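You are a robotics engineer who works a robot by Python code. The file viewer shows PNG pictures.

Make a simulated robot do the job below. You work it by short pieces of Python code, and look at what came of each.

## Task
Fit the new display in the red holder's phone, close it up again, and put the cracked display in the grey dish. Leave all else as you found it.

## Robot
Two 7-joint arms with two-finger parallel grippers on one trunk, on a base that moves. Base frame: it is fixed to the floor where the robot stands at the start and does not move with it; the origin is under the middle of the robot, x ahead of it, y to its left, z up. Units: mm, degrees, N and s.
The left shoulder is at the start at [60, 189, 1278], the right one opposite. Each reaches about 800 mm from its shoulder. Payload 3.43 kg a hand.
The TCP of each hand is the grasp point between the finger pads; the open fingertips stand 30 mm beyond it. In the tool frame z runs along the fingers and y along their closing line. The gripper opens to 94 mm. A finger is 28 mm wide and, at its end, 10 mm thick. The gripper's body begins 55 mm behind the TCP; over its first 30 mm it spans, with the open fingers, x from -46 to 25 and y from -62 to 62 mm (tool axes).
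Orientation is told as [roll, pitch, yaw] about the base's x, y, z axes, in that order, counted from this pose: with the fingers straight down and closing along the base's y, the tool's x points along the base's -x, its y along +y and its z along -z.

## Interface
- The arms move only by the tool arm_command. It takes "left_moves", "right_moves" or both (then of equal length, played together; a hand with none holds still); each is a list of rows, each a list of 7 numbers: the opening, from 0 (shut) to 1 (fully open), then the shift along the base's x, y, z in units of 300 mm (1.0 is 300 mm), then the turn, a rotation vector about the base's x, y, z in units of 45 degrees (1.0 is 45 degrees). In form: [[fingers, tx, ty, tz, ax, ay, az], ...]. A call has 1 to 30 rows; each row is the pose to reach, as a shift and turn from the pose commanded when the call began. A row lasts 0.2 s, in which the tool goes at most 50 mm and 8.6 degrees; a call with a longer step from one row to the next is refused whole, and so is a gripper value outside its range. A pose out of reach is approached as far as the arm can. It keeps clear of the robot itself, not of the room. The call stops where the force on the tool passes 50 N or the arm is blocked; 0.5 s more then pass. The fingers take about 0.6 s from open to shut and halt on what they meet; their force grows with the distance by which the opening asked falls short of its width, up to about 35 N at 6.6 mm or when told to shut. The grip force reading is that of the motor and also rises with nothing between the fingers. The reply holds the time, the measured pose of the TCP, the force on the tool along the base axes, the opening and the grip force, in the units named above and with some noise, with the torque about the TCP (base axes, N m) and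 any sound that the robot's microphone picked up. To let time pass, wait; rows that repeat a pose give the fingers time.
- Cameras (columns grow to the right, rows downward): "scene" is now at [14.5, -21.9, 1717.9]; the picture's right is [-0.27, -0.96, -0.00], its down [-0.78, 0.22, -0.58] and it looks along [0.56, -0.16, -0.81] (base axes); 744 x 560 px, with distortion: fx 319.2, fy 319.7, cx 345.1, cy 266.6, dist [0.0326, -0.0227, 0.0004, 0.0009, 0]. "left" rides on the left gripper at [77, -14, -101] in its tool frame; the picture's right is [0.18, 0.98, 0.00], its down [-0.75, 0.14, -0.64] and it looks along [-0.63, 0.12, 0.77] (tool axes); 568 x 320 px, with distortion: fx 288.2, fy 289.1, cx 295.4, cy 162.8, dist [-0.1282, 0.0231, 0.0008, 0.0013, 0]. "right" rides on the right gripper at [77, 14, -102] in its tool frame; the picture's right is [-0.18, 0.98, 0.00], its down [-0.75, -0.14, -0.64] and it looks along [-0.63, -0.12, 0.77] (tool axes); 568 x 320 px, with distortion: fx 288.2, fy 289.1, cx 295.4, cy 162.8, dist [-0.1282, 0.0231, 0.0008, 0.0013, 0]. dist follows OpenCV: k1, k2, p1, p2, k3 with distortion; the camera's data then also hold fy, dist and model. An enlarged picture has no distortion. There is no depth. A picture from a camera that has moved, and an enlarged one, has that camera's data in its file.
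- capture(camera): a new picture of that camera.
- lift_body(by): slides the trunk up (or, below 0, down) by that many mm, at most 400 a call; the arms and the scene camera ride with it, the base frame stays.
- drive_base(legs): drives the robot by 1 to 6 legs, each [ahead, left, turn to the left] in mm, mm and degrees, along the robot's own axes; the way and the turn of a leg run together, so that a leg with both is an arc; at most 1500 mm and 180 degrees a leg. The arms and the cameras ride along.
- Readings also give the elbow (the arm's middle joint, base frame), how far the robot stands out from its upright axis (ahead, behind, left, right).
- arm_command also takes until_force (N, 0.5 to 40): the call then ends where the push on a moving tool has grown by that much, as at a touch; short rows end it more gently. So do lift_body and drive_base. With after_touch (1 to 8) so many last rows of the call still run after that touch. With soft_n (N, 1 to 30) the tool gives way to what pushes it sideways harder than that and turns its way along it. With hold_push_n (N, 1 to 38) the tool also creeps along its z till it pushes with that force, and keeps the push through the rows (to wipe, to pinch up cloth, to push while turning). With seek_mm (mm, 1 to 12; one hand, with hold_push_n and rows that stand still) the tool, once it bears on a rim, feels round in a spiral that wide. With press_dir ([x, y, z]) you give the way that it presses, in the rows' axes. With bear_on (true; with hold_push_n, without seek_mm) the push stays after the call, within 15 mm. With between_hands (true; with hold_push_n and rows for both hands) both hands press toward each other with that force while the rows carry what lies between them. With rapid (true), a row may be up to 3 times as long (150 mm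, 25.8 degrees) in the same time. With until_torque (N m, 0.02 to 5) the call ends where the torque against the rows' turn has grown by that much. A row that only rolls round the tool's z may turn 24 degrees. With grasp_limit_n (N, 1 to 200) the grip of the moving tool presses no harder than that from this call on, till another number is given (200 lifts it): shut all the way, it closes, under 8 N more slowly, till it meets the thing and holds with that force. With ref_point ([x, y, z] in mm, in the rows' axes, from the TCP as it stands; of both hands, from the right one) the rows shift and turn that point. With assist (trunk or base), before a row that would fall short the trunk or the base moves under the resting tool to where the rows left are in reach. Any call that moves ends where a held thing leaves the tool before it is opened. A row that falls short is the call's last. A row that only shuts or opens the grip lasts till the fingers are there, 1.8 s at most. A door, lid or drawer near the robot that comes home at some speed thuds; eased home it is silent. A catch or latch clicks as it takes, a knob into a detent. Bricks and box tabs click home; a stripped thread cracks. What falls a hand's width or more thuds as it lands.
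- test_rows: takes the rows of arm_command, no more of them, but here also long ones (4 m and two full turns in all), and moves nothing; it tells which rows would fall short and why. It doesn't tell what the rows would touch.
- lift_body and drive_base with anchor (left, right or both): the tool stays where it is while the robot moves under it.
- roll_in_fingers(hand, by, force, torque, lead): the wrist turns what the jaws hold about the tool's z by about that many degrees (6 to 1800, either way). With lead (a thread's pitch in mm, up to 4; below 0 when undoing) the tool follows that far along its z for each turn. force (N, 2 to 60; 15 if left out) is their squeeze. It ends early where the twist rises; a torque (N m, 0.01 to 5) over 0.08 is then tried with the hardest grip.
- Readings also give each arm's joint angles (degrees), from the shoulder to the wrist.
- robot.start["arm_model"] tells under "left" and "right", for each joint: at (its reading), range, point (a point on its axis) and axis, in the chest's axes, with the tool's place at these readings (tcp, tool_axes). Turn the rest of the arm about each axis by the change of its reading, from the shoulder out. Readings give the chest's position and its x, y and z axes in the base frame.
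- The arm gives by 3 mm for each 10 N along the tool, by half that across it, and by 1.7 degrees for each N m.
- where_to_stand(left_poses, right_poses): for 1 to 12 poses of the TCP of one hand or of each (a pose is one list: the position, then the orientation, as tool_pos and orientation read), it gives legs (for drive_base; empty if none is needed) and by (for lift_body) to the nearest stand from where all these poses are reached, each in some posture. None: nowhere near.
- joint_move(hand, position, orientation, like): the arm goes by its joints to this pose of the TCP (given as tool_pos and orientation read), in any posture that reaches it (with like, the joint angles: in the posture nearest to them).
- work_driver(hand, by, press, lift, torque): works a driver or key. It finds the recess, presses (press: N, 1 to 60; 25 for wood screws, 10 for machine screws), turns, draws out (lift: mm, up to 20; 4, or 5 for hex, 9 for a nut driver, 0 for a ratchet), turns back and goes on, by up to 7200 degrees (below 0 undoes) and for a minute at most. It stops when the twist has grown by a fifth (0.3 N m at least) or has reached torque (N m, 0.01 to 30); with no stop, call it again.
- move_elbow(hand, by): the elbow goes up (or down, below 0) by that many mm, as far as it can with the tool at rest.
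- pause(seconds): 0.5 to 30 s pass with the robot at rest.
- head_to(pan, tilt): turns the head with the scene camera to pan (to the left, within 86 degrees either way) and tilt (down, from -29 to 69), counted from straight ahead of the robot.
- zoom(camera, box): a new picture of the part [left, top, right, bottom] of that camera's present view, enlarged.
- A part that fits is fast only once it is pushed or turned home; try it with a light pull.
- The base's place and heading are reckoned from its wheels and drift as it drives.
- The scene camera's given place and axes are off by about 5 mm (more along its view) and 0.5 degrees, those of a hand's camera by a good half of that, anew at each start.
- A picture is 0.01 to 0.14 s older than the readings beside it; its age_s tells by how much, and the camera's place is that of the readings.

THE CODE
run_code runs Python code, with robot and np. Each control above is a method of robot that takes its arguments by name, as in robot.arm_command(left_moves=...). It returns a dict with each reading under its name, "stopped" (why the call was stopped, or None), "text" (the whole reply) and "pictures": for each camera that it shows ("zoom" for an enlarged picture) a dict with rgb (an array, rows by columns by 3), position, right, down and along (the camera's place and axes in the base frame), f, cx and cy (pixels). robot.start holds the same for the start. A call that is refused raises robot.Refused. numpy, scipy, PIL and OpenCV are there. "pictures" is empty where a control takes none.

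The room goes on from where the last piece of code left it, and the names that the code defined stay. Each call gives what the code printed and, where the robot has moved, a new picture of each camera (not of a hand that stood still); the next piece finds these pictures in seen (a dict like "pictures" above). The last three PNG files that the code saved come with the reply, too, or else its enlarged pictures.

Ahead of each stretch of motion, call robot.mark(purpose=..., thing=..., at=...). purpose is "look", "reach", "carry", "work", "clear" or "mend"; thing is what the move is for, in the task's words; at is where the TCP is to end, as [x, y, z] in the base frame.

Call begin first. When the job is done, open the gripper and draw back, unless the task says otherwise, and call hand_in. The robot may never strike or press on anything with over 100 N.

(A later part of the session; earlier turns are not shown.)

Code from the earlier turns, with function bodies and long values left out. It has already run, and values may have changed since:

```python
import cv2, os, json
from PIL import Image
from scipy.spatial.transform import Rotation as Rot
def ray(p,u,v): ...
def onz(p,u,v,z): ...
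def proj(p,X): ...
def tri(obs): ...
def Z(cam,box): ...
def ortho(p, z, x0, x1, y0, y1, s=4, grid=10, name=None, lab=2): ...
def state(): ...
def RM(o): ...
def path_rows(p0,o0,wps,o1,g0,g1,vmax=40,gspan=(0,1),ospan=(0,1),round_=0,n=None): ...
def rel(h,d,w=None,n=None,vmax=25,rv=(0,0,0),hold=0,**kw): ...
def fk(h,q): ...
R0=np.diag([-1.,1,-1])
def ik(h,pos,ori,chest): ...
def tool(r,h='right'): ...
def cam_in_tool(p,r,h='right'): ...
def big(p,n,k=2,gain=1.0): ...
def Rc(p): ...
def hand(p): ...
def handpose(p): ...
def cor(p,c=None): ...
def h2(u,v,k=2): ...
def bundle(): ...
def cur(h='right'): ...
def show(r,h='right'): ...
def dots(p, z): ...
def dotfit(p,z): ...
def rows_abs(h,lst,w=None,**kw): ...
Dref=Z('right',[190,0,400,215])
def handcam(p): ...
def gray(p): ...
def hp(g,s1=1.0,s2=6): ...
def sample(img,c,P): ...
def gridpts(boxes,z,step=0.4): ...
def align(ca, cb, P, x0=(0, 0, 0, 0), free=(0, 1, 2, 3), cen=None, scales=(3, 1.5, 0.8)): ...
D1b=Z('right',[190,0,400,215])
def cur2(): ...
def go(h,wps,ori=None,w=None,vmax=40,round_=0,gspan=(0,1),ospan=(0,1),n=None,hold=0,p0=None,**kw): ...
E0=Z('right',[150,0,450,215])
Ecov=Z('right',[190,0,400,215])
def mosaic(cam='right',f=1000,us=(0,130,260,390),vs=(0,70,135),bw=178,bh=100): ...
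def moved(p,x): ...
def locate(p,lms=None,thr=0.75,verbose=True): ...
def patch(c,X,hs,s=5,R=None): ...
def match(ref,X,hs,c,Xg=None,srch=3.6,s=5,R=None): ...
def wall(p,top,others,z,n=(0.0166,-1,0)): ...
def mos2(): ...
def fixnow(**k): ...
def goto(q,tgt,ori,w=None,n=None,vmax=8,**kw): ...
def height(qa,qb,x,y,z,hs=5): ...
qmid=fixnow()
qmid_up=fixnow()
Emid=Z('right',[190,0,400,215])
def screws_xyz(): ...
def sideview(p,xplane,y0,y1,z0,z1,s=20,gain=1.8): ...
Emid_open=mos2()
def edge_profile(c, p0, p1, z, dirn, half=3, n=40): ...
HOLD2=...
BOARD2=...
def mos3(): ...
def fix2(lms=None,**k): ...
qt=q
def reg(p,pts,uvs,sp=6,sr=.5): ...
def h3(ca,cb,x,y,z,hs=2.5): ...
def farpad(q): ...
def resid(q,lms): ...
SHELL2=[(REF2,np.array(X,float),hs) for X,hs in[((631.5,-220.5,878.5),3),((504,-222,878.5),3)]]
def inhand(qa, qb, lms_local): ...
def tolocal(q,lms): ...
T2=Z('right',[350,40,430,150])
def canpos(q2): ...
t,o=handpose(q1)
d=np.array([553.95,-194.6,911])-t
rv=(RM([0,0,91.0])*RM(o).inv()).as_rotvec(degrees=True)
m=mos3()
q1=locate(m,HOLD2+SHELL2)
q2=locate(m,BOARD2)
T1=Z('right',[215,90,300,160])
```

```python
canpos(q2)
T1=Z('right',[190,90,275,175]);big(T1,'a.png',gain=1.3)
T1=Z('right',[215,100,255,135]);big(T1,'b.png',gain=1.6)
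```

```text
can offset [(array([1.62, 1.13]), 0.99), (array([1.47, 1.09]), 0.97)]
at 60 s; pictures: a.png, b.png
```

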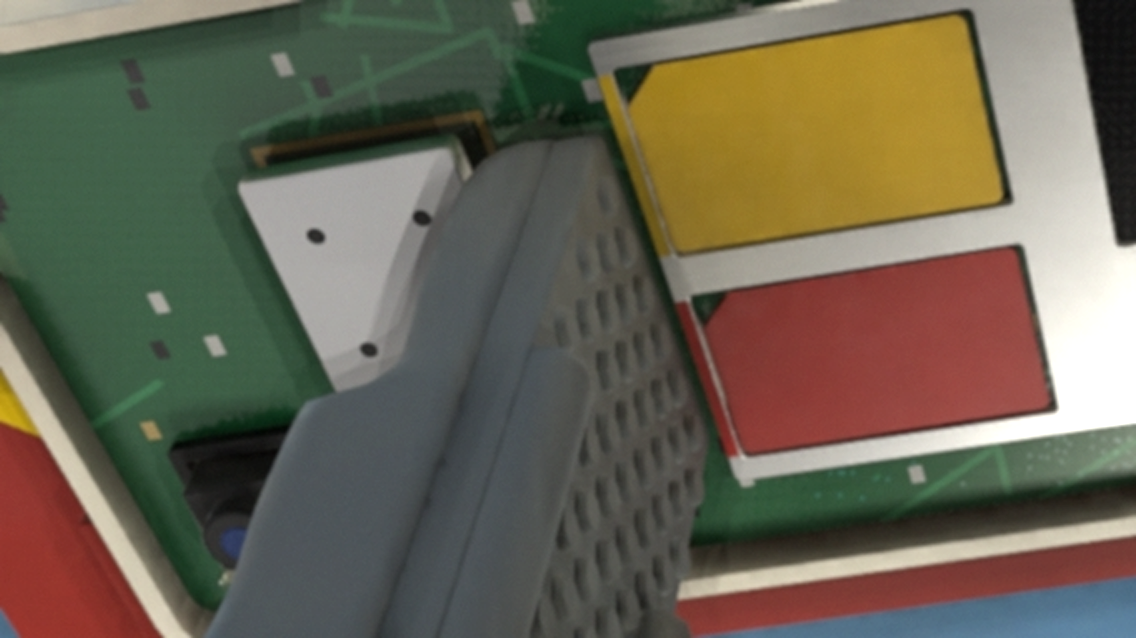

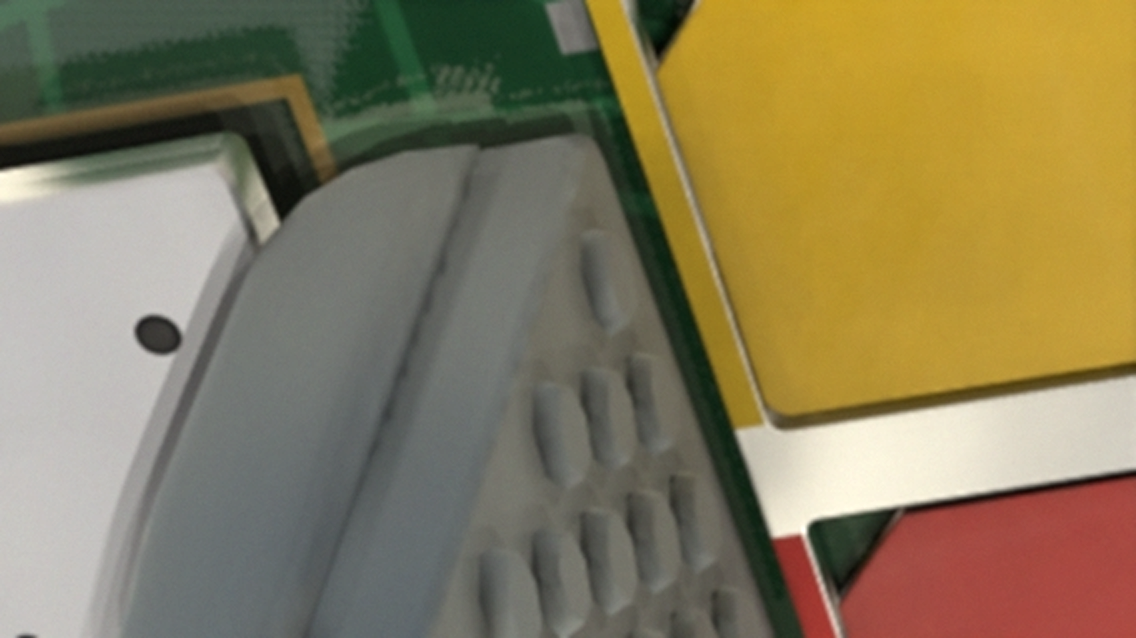

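```python
r=rows_abs('right',[[0.6,0.1,0.1],[1.2,0.2,0.1]]+[[1.2,0.2,-0.6*k] for k in range(1,8)],until_force=3)
m=mos3();q1=locate(m,HOLD2+SHELL2);q2=locate(m,BOARD2);farpad(q2);canpos(q2)
T1=Z('right',[215,90,300,160]);big(T1,'a.png',gain=1.3)
```

```text
t 61.9 stop stopped in row 8 (right hand): the force on the tool changed by as much as was asked; the commanded pose now lies on the row's line, as far along as the tool got pos [553.1, -194.1, 909.7] ori [0.1, 0.2, 91.0] F [-1.0, 0.0, 0.3] T [0.02, -0.01, 0.04] w 58.0 gf 0.0
   > stopped in row 8 (right hand): the force on the tool changed by as much as was asked; the commanded pose now lies on the row's line, as far along as the tool got
  cam-pose [ 552.88 -193.77  908.14] [ 0.01  0.12 91.04]
fix [ 553.85 -194.68  908.37] [ 0.11  0.17 90.97] corr [ 0.97 -0.92  0.24 -0.05  0.1  -0.06] marks [0, 1, 2, 3, 4, 5, 6, 7, 11, 12] rms mm 0.04
fix [ 553.36 -194.6   908.3 ] [ 0.03  0.14 90.97] corr [ 0.48 -0.83  0.16 -0.02  0.02 -0.07] marks [0, 1, 2, 3, 4, 5, 6, 7, 8, 9, 10, 11] rms mm 0.03
far pad 582.64 near pad 524.64 tip z far/near 876.29 876.32
can offset [(array([1.86, 0.61]), 0.99), (array([1.58, 0.35]), 0.97)]
at 62 s; pictures: scene, a.png
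```

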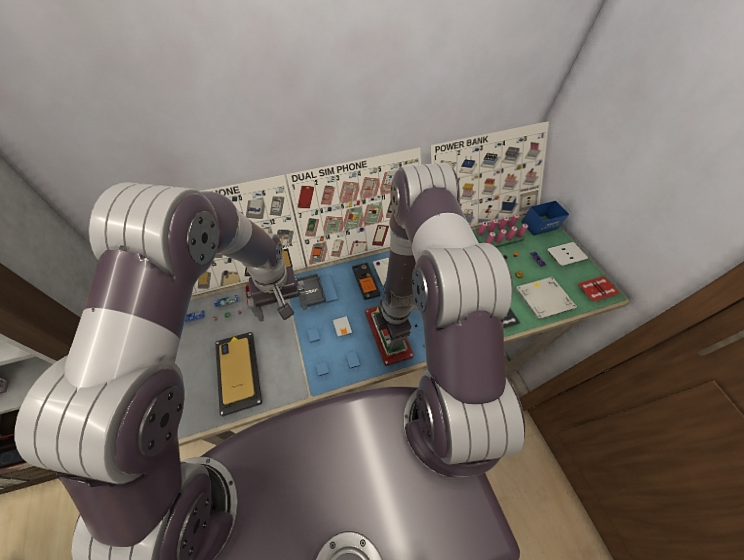

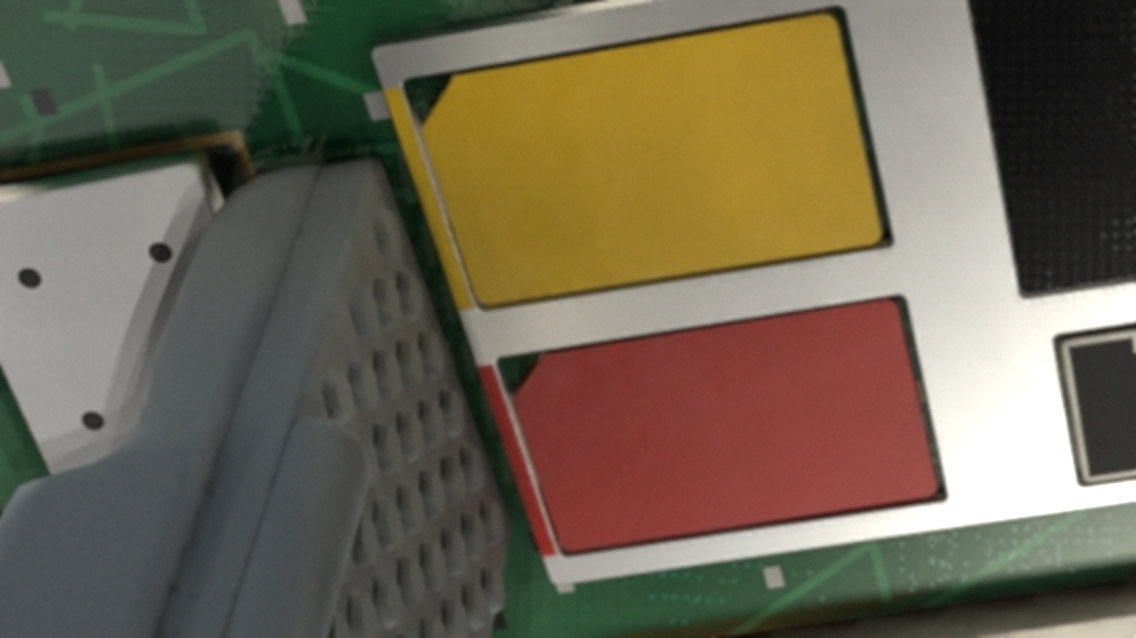

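```python
robot.mark(purpose='work',thing="phone's circuit board",at=[553.6,-194.8,925])
r=rows_abs('right',[[0,0,-1.0]],w=0,grasp_limit_n=4.5)
m=mos3();qb1=locate(m,HOLD2+SHELL2);qb2=locate(m,BOARD2);farpad(qb2);canpos(qb2)
BL=tolocal(qb2,BOARD2)
```

```text
t 62.8 stop None pos [553.3, -194.0, 909.4] ori [0.0, -0.1, 91.0] F [-1.1, 0.0, 3.8] T [0.04, -0.01, 0.01] w 55.4 gf 3.0
  cam-pose [ 553.66 -193.31  909.26] [ 0.05  0.02 91.  ]
fix [ 554.05 -194.6   908.14] [ 0.1   0.04 90.94] corr [ 0.39 -1.29 -1.12 -0.02  0.05 -0.06] marks [0, 1, 2, 3, 4, 5, 6, 7, 11, 12] rms mm 0.03
fix [ 553.64 -194.44  908.13] [ 0.07  0.03 90.87] corr [-0.02 -1.14 -1.13 -0.01  0.02 -0.14] marks [0, 1, 2, 3, 4, 5, 6, 7, 8, 9, 10, 11] rms mm 0.05
far pad 581.6 near pad 526.2 tip z far/near 876.09 876.17
can offset [(array([0.95, 0.74]), 0.99), (array([0.87, 0.74]), 0.93)]
at 63 s; pictures: scene, 404_zoom.png, 405_zoom.png, 406_zoom.png
```

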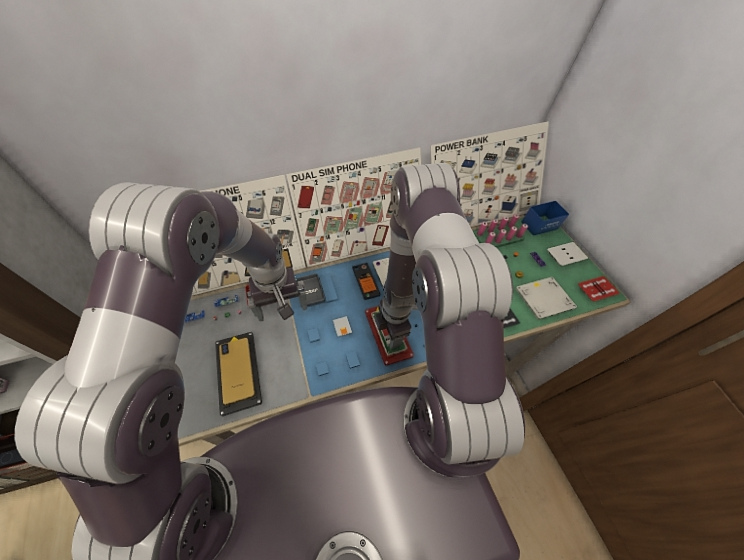

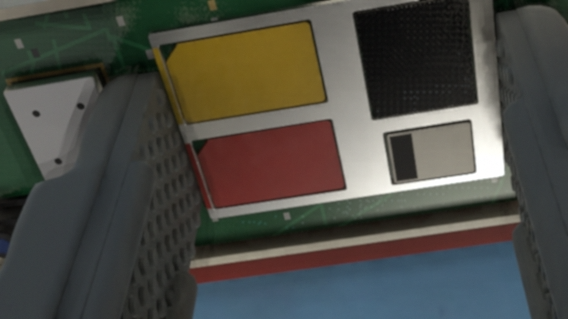

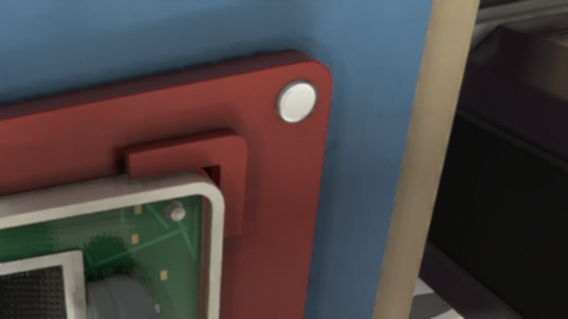

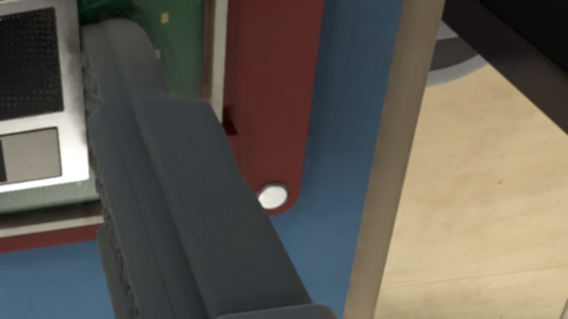

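```python
def boardstate(m):
    q1=locate(m,HOLD2);x=inhand(qb2,m,BL)
    t,Rh=hand(q1);t0,Rh0=hand(qb2)
    cen=np.array([0,0,np.mean([X[2] for X,_ in BL])])
    for nm,P in(('far',(626,-193.5,876)),('near',(510,-195.5,876))):
        L=R0@Rh0.T@(np.array(P)-t0);L=Rot.from_rotvec(x[3:],degrees=True).apply(L-cen)+cen+x[:3]
        print(' ',nm,'end off seat',t+Rh@R0@L-P)
    return q1
r=rows_abs('right',[[-0.2,0.05,1.0],[-0.4,0.1,2.0],[-0.4,0.1,3.0],[-0.4,0.1,3.0]])
m=mos3();q1=boardstate(m)
Image.fromarray(cv2.resize(m['rgb'][:720,200:2000],None,fx=.8,fy=.8,interpolation=cv2.INTER_AREA)).save('a.png')
```

```text
t 64.3 stop stopped in row 4 (right hand): the held thing left the tool; the commanded pose is now the measured one pos [553.6, -195.1, 911.2] ori [0.2, 0.1, 91.0] F [-0.2, -0.5, -0.6] T [0.02, 0.02, 0.01] w 45.3 gf 0.1
   > stopped in row 4 (right hand): the held thing left the tool; the commanded pose is now the measured one
  cam-pose [ 552.   -193.42  909.97] [ 0.26 -0.03 91.06]
fix [ 554.14 -194.29  910.16] [ 0.35 -0.   90.79] corr [ 2.16 -0.79  0.17 -0.03  0.08 -0.27] marks [0, 1, 2, 3, 4, 5, 6, 7] rms mm 0.09
in hand: shift [ 0.33 -0.11 -2.34] turn [-0.67  0.34 -0.12] n 11 rms 0.12
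  far end off seat [0.44 0.25 0.19]
  near end off seat [ 0.44  0.65 -0.6 ]
at 65 s; pictures: scene, right, a.png
```

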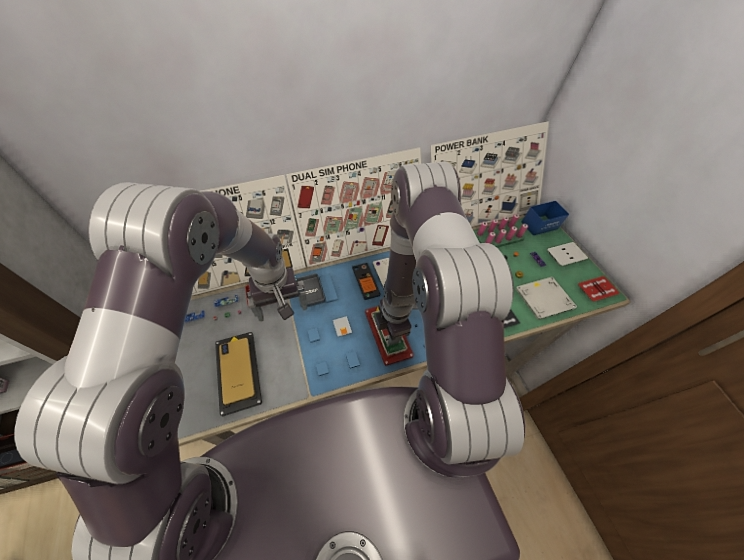

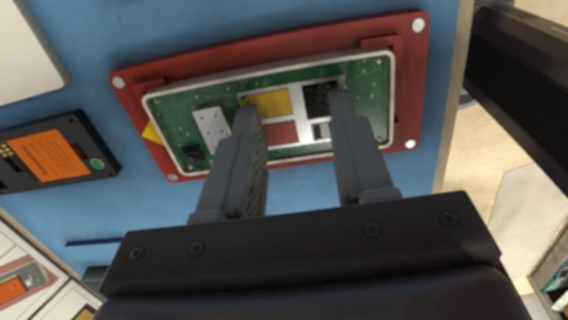

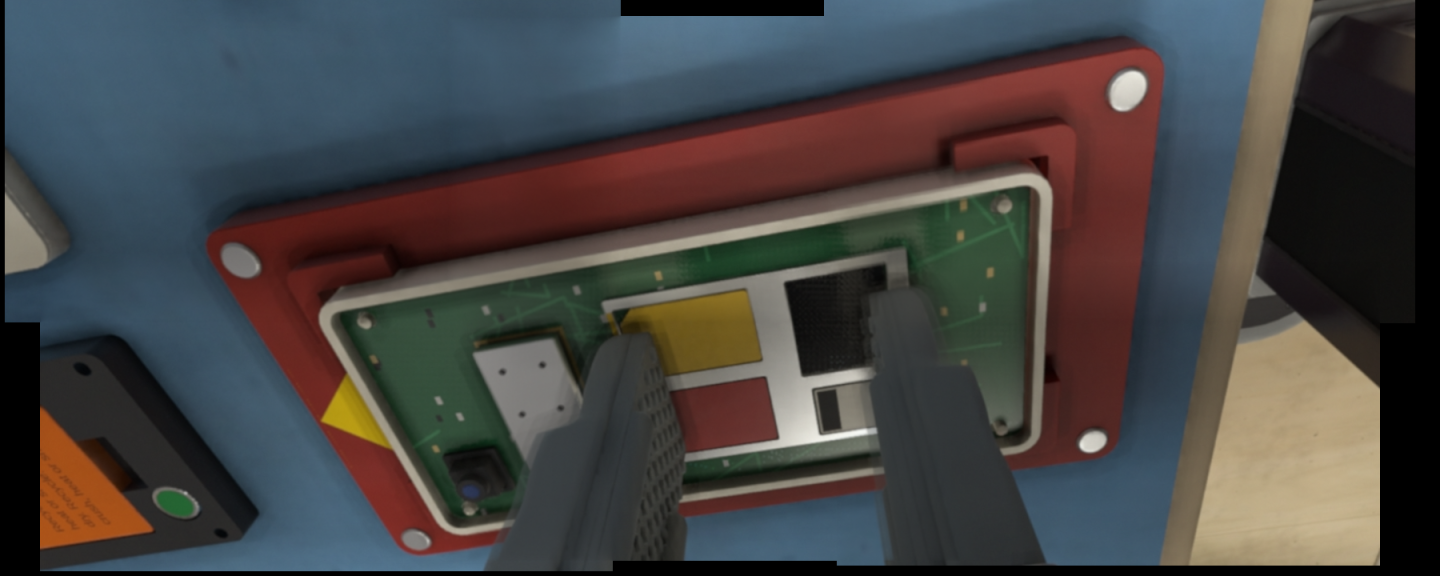

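```python
ML=[(np.array([x,y,-28.4]),4.5) for x,y in[(20,-13),(-4,0),(-4,10),(-4,-10),(52,-9),(-40,-17),(-40,17),(-54,12),(-25,0),(16,18)]]
inhand(qmid,qmid_up,ML);inhand(qmid_up,Emid,ML);inhand(qmid_up,Emid_open,ML)
CL=[(np.array([x,y,-26.6]),4.5) for x,y in[(-12,-8),(-12,8),(50,-10),(52,14),(45,-5),(55,-15),(-62,-26)]]
inhand(Dref,D1b,CL);inhand(D1b,E0,CL);inhand(E0,Ecov,CL)
m=mos3();q1=locate(m,HOLD2+SHELL2);q2=locate(m,BOARD2);canpos(q2)
Image.fromarray(cv2.resize(m['rgb'][:720,200:2000],None,fx=.8,fy=.8,interpolation=cv2.INTER_AREA)).save('a.png')
T1=Z('right',[272,95,322,135]);big(T1,'b.png',gain=1.5)
```

```text
in hand: shift [-0.03 -0.01  0.05] turn [-0.01  0.02  0.01] n 9 rms 0.00
in hand: shift [ 0.14 -0.11 -0.41] turn [ 0.07 -0.5   0.05] n 9 rms 0.07
in hand: shift [ 0.27  0.19 -0.45] turn [-0.06 -0.65  0.01] n 9 rms 0.04
in hand: shift [-0.02  0.    0.03] turn [0.02 0.02 0.01] n 6 rms 0.00
in hand: shift [-0.   -0.02 -0.13] turn [ 0.1  -0.03  0.  ] n 5 rms 0.01
in hand: shift [-0.02  0.04  0.1 ] turn [-0.04 -0.03  0.01] n 5 rms 0.01
fix [ 553.69 -194.75  910.39] [ 0.1  -0.19 90.95] corr [ 2.12 -1.46 -0.35 -0.02 -0.03 -0.09] marks [0, 1, 2, 3, 4, 5, 6, 7, 11, 12] rms mm 0.03
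fix [ 553.26 -195.07  910.41] [ 0.11 -0.19 90.96] corr [ 1.7  -1.78 -0.34 -0.01 -0.01 -0.08] marks [0, 1, 2, 5, 7, 8, 9, 10, 11] rms mm 0.06
can offset [(array([0.74, 0.69]), 0.98), (array([0.69, 0.68]), 0.92)]
at 67 s; pictures: a.png, b.png
```

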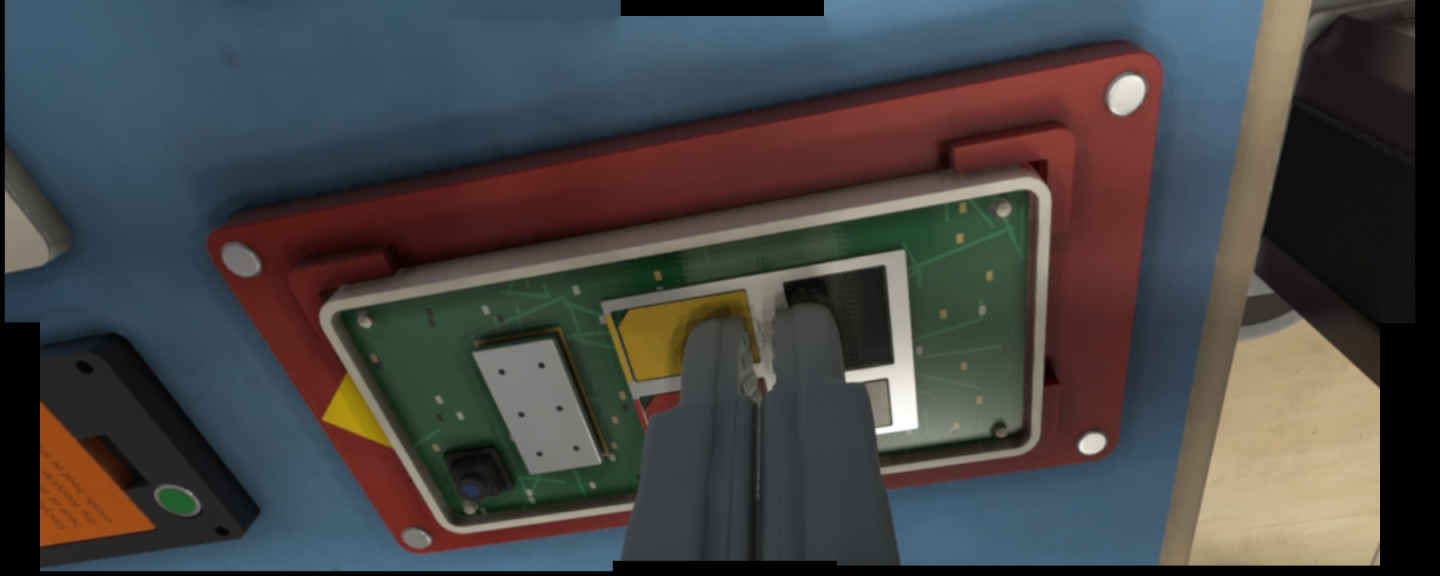

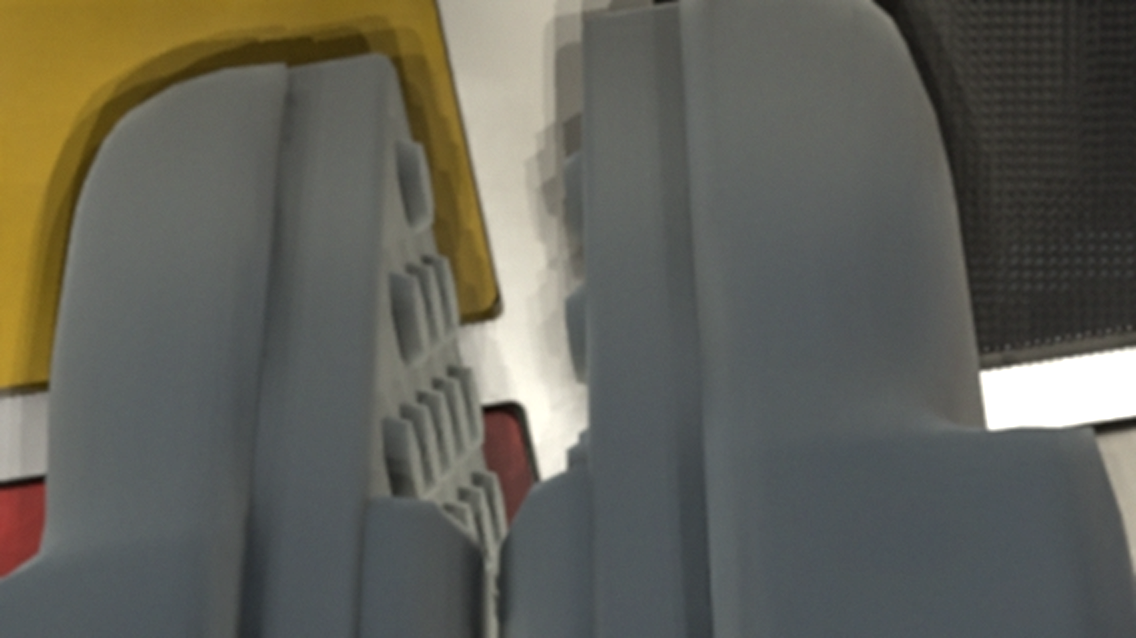

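```python
robot.mark(purpose='mend',thing="phone's circuit board",at=[553.9,-194.7,908])
r=rows_abs('right',[[-0.3,0.1,0.3,-0.15,0,0]]*4,w=57.3,grasp_limit_n=200)
m=mos3();q1=locate(m,HOLD2+SHELL2);q2=locate(m,BOARD2);farpad(q2)
```

```text
t 67.8 stop None pos [553.4, -195.3, 911.6] ori [0.4, 0.2, 90.9] F [-0.2, -0.2, -0.7] T [-0.03, -0.02, -0.01] w 57.9 gf 0.0
  cam-pose [ 551.43 -193.57  910.8 ] [ 0.44  0.22 91.03]
fix [ 553.81 -194.34  910.61] [ 0.42  0.23 90.89] corr [ 2.38 -0.77 -0.19 -0.   -0.02 -0.14] marks [0, 1, 2, 3, 4, 5, 6, 7, 11, 12] rms mm 0.03
fix [ 553.38 -194.59  910.56] [ 0.44  0.24 90.93] corr [ 1.95 -1.02 -0.23 -0.02  0.   -0.1 ] marks [0, 1, 2, 3, 4, 5, 6, 7, 8, 9, 10, 11] rms mm 0.04
far pad 582.38 near pad 524.48 tip z far/near 878.31 878.82
at 68 s; pictures: scene, right, 429_zoom.png, 430_zoom.png, 431_zoom.png
```

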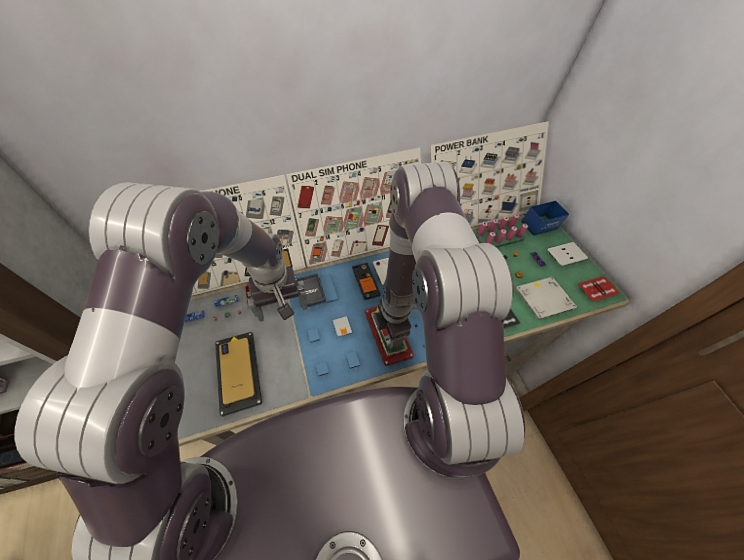

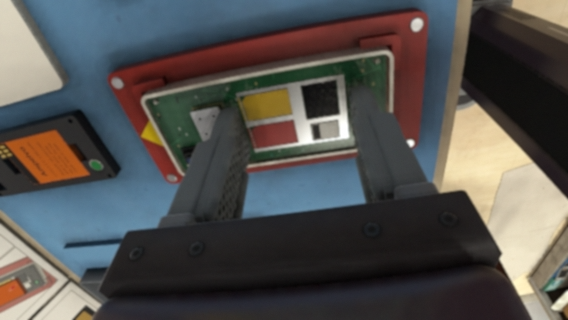

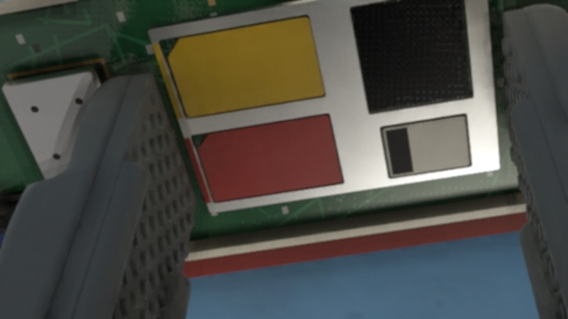

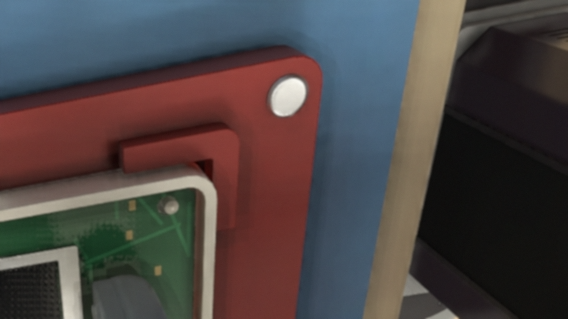

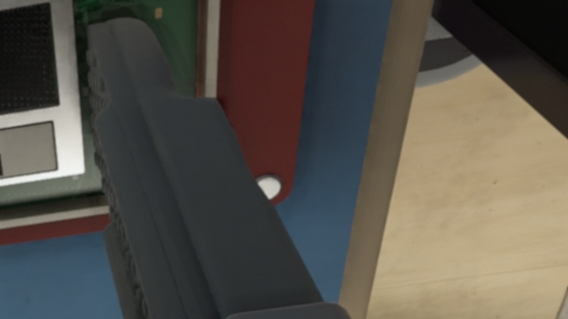

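```python
rv=[0.15,-0.35,0.05]
r=rows_abs('right',[[-0.9,-0.2,0]+rv,[-0.9,-0.2,-1.0]+rv,[0.1,-0.2,-1.2]+rv,[0.3,-0.2,-1.4]+rv]+[[0.3,-0.2,-1.4-0.6*k]+rv for k in range(1,7)],until_force=3)
m=mos3();q1=locate(m,HOLD2+SHELL2);q2=locate(m,BOARD2);farpad(q2);canpos(q2)
T1=Z('right',[215,90,300,160]);big(T1,'a.png',gain=1.3)
```

```text
t 69.9 stop stopped in row 8 (right hand): the force on the tool changed by as much as was asked; the commanded pose now lies on the row's line, as far along as the tool got pos [552.6, -193.2, 908.9] ori [-0.1, 0.3, 90.9] F [-0.3, 0.3, 0.1] T [0.0, 0.04, 0.0] w 57.9 gf 0.0
   > stopped in row 8 (right hand): the force on the tool changed by as much as was asked; the commanded pose now lies on the row's line, as far along as the tool got
  cam-pose [ 551.81 -193.53  907.99] [-0.07  0.31 90.98]
fix [ 553.57 -194.56  908.27] [-0.01  0.35 90.9 ] corr [ 1.76 -1.03  0.27 -0.03  0.06 -0.08] marks [0, 1, 2, 3, 4, 5, 6, 7, 11, 12] rms mm 0.03
fix [ 553.11 -194.89  908.18] [-0.06  0.33 90.9 ] corr [ 1.3  -1.36  0.19 -0.02  0.01 -0.08] marks [0, 1, 2, 3, 4, 5, 6, 7, 8, 9, 10, 11] rms mm 0.04
far pad 582.39 near pad 524.49 tip z far/near 876.21 876.15
can offset [(array([1.56, 0.84]), 0.99), (array([1.37, 0.72]), 0.97)]
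at 70 s; pictures: scene, a.png
```

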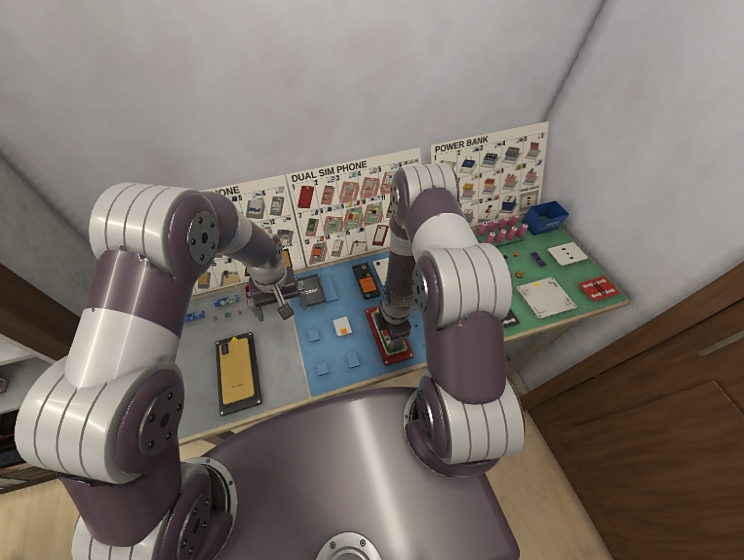

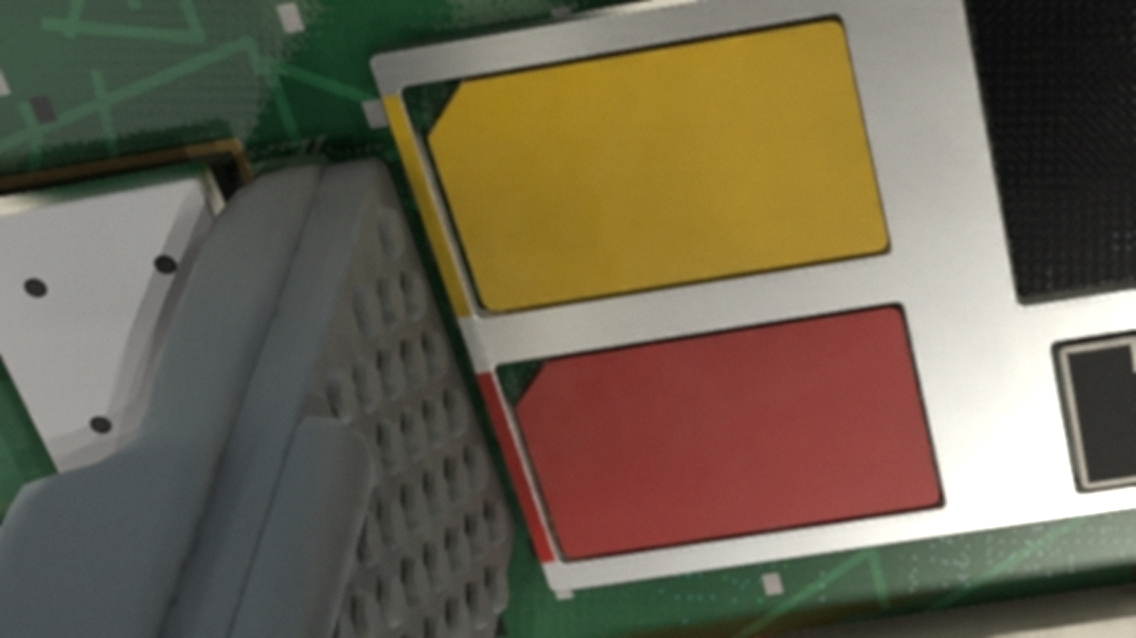

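```python
robot.mark(purpose='work',thing="phone's circuit board",at=[553.6,-194.8,925])
r=rows_abs('right',[[0,0,-0.6,0.2,0,0]]*4,w=53.2)
m=mos3();qb1=locate(m,HOLD2+SHELL2);qb2=locate(m,BOARD2);farpad(qb2)
BL=tolocal(qb2,BOARD2)
T1=Z('right',[215,90,300,160]);big(T1,'a.png',gain=1.3)
T2=Z('right',[315,70,400,140]);big(T2,'b.png',gain=1.3)
```

```text
t 70.7 stop None pos [552.8, -193.0, 908.8] ori [-0.1, -0.1, 90.9] F [0.0, 0.3, 1.5] T [0.02, 0.07, -0.01] w 55.6 gf 9.4
  cam-pose [ 551.24 -194.62  909.64] [ 0.04 -0.04 90.95]
fix [ 553.75 -194.42  908.14] [ 0.04 -0.04 90.92] corr [ 2.51  0.2  -1.5   0.01 -0.   -0.03] marks [0, 1, 2, 3, 4, 5, 6, 7, 11, 12] rms mm 0.03
fix [ 553.62 -194.39  908.15] [ 0.07 -0.03 90.74] corr [ 2.37  0.23 -1.49 -0.    0.03 -0.2 ] marks [0, 1, 2, 3, 4, 5, 6, 7, 8, 9, 10, 11] rms mm 0.04
far pad 581.68 near pad 526.08 tip z far/near 876.1 876.19
at 71 s; pictures: scene, a.png, b.png
```

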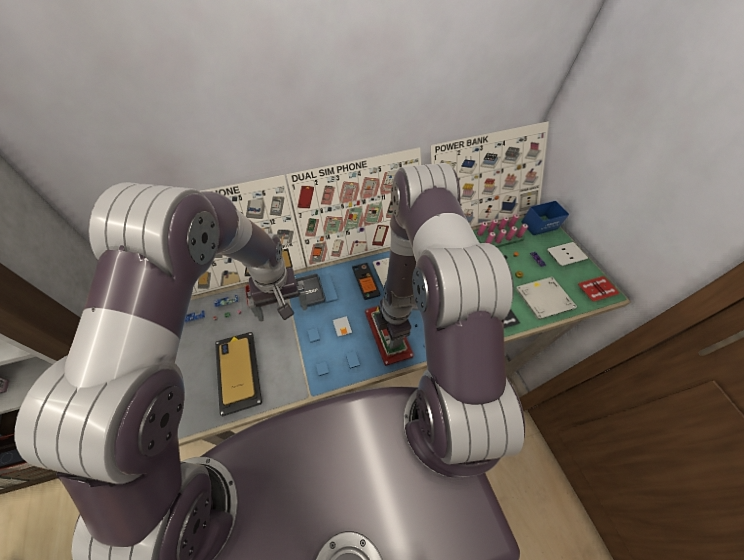

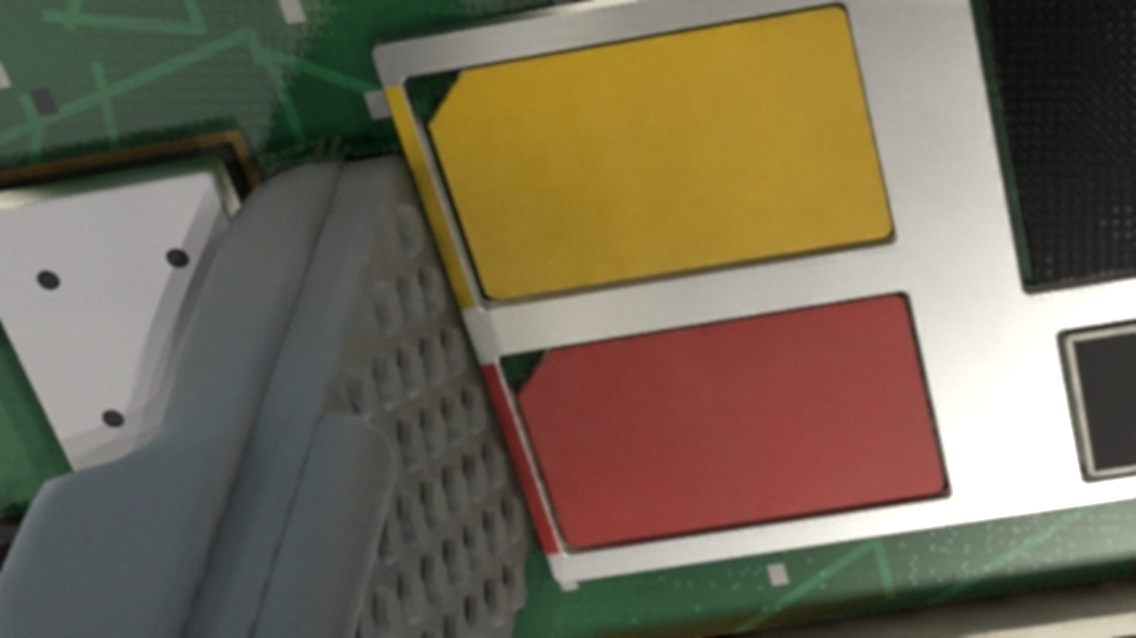

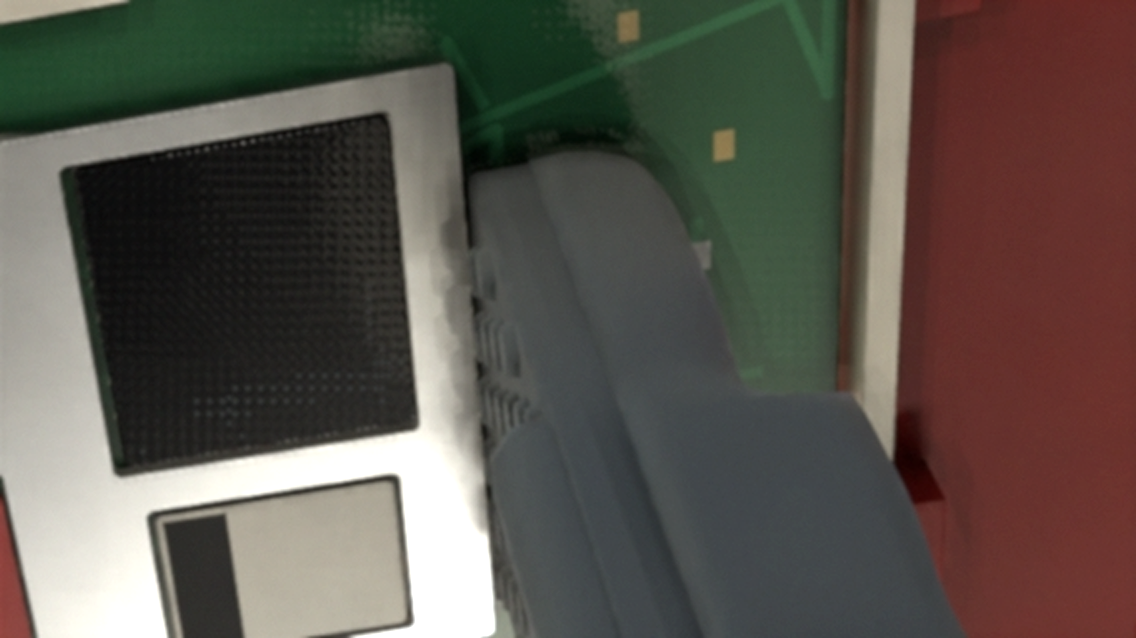

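```python
r=rows_abs('right',[[0,0,0.8],[0,0,1.6],[0,0,1.6],[0,0,1.6]])
m=mos3();q1=boardstate(m)
```

```text
t 71.6 stop None pos [552.7, -194.9, 909.3] ori [-0.2, -0.1, 90.9] F [0.5, 0.6, 0.2] T [-0.02, -0.01, 0.0] w 55.6 gf 9.4
  cam-pose [ 552.1  -193.07  911.04] [-0.02 -0.18 90.91]
fix [ 553.66 -194.52  909.27] [ 0.02 -0.14 90.92] corr [ 1.56 -1.44 -1.77 -0.04  0.05  0.01] marks [0, 1, 2, 3, 4, 5, 6, 7] rms mm 0.03
in hand: shift [-0.16  0.   -0.07] turn [ 0.04 -0.   -0.04] n 12 rms 0.02
  far end off seat [ 0.07 -0.06  1.07]
  near end off seat [ 0.07 -0.33  1.05]
at 72 s; pictures: scene, 459_zoom.png, 460_zoom.png, 461_zoom.png
```

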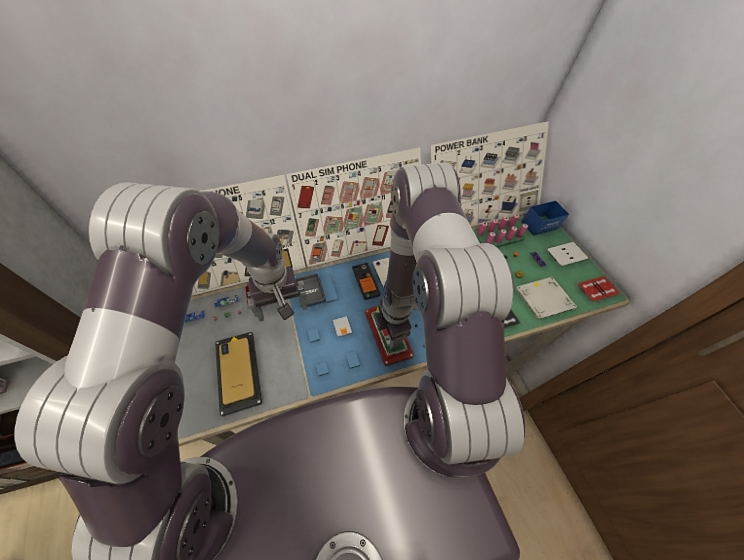

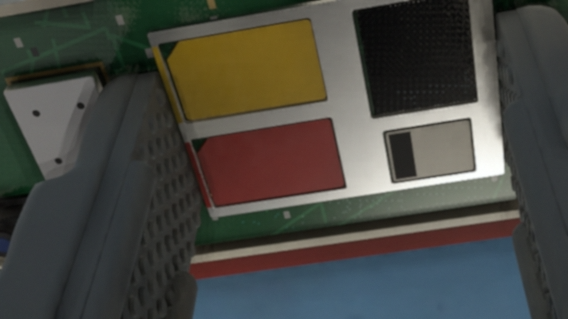

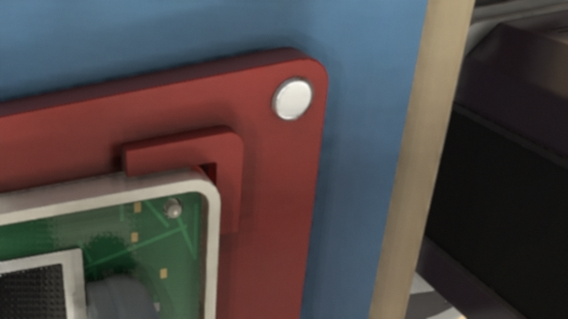

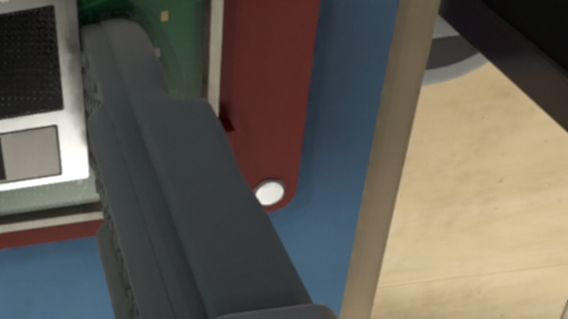

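```python
r=rows_abs('right',[[0,0.1,1.2],[0,0.15,2.4],[0,0.15,2.4]])
m=mos3();q1=boardstate(m)
Image.fromarray(cv2.resize(m['rgb'][:720,200:2000],None,fx=.8,fy=.8,interpolation=cv2.INTER_AREA)).save('a.png')
```

```text
t 72.5 stop None pos [553.1, -194.0, 911.8] ori [-0.2, -0.1, 90.9] F [-0.1, 0.6, -0.5] T [0.03, 0.02, -0.03] w 55.6 gf 9.6
  cam-pose [ 551.74 -192.49  912.01] [-0.04 -0.15 91.06]
fix [ 553.82 -194.24  911.27] [ 0.   -0.11 90.9 ] corr [ 2.08 -1.75 -0.74 -0.04  0.05 -0.16] marks [0, 1, 2, 3, 4, 5, 6, 7] rms mm 0.03
in hand: shift [-0.2   0.01 -0.36] turn [ 0.45  0.05 -0.06] n 12 rms 0.02
  far end off seat [0.23 0.12 2.28]
  near end off seat [ 0.24 -0.08  3.06]
at 72 s; pictures: scene, a.png
```

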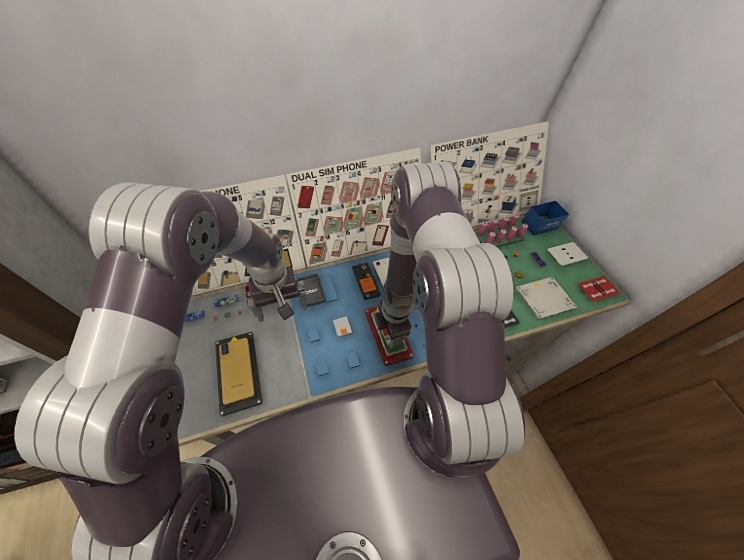

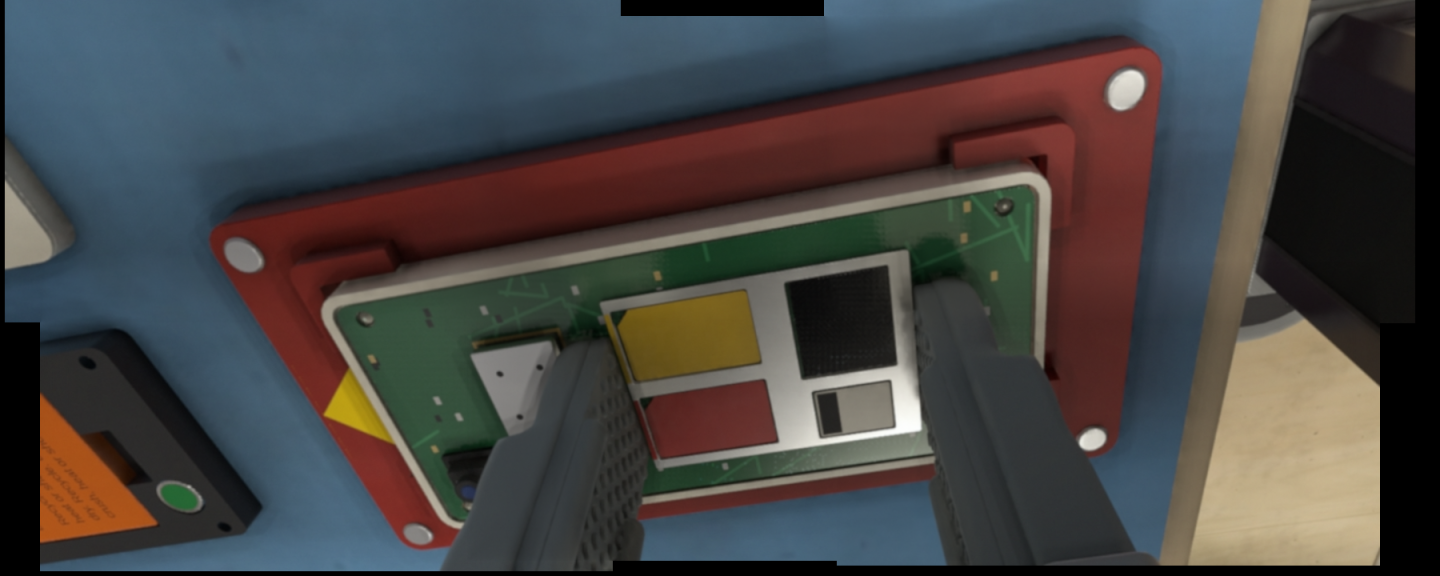

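```python
robot.mark(purpose='mend',thing="phone's circuit board",at=[553.5,-194.5,908])
r=rows_abs('right',[[-0.1,-0.1,-2.0],[-0.15,-0.1,-3.2]])
r=rows_abs('right',[[-0.5,0,0.2],[-0.6,0,0.4],[-0.6,0,2.5],[-0.6,0,4.5]],w=56.8)
m=mos3();q1=locate(m,HOLD2+SHELL2);q2=locate(m,BOARD2);farpad(q2);canpos(q2)
Image.fromarray(cv2.resize(m['rgb'][:720,200:2000],None,fx=.8,fy=.8,interpolation=cv2.INTER_AREA)).save('a.png')
```

```text
t 73.3 stop None pos [552.8, -194.1, 909.9] ori [-0.2, -0.1, 90.9] F [0.7, 0.4, -0.1] T [0.0, 0.0, -0.03] w 55.6 gf 9.9
  cam-pose [ 551.79 -194.14  908.68] [-0.08 -0.12 91.07]
t 74.6 stop None pos [553.3, -193.4, 914.5] ori [-0.2, -0.2, 90.9] F [-0.3, 0.1, -0.1] T [0.01, 0.03, 0.0] w 56.8 gf 0.1
  cam-pose [ 552.38 -193.54  914.18] [-0.05 -0.12 91.04]
fix [ 553.52 -194.21  912.79] [-0.09 -0.11 90.87] corr [ 1.14 -0.67 -1.39 -0.01 -0.04 -0.17] marks [0, 1, 2, 3, 4, 5, 6, 7, 8, 11, 12] rms mm 0.03
fix [ 553.1  -194.06  912.78] [-0.03 -0.11 90.93] corr [ 0.73 -0.53 -1.4  -0.01  0.02 -0.11] marks [0, 1, 2, 3, 4, 5, 6, 7, 8, 9, 10, 11] rms mm 0.03
far pad 581.82 near pad 525.02 tip z far/near 880.8 880.77
can offset [(array([-3.59, -0.07]), 0.96)]
at 75 s; pictures: scene, a.png
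```

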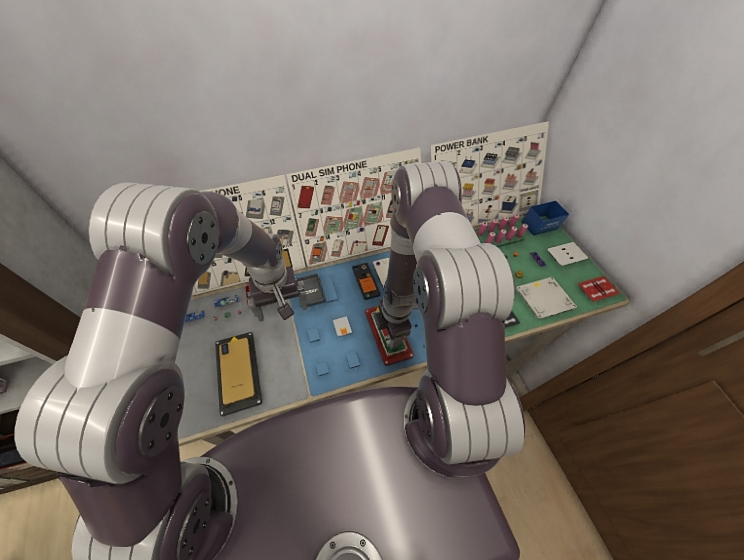

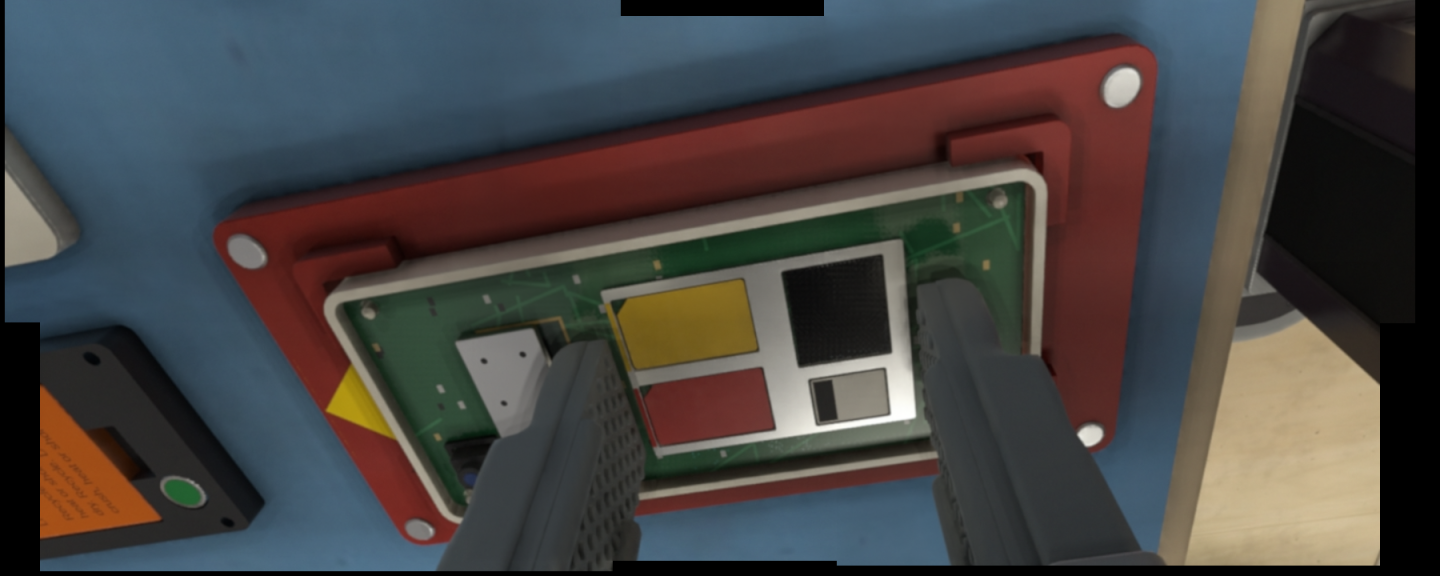

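```python
T1=Z('right',[165,100,260,185]);big(T1,'a.png',gain=1.4)
ortho(cor(q2),878.05,580,635,-225,-165,s=14,grid=5,lab=1,name='b.png');
LL=Z('left',[0,0,85,30]);big(LL,'c.png',gain=1.8)
```

```text
at 75 s; pictures: a.png, b.png, c.png
```

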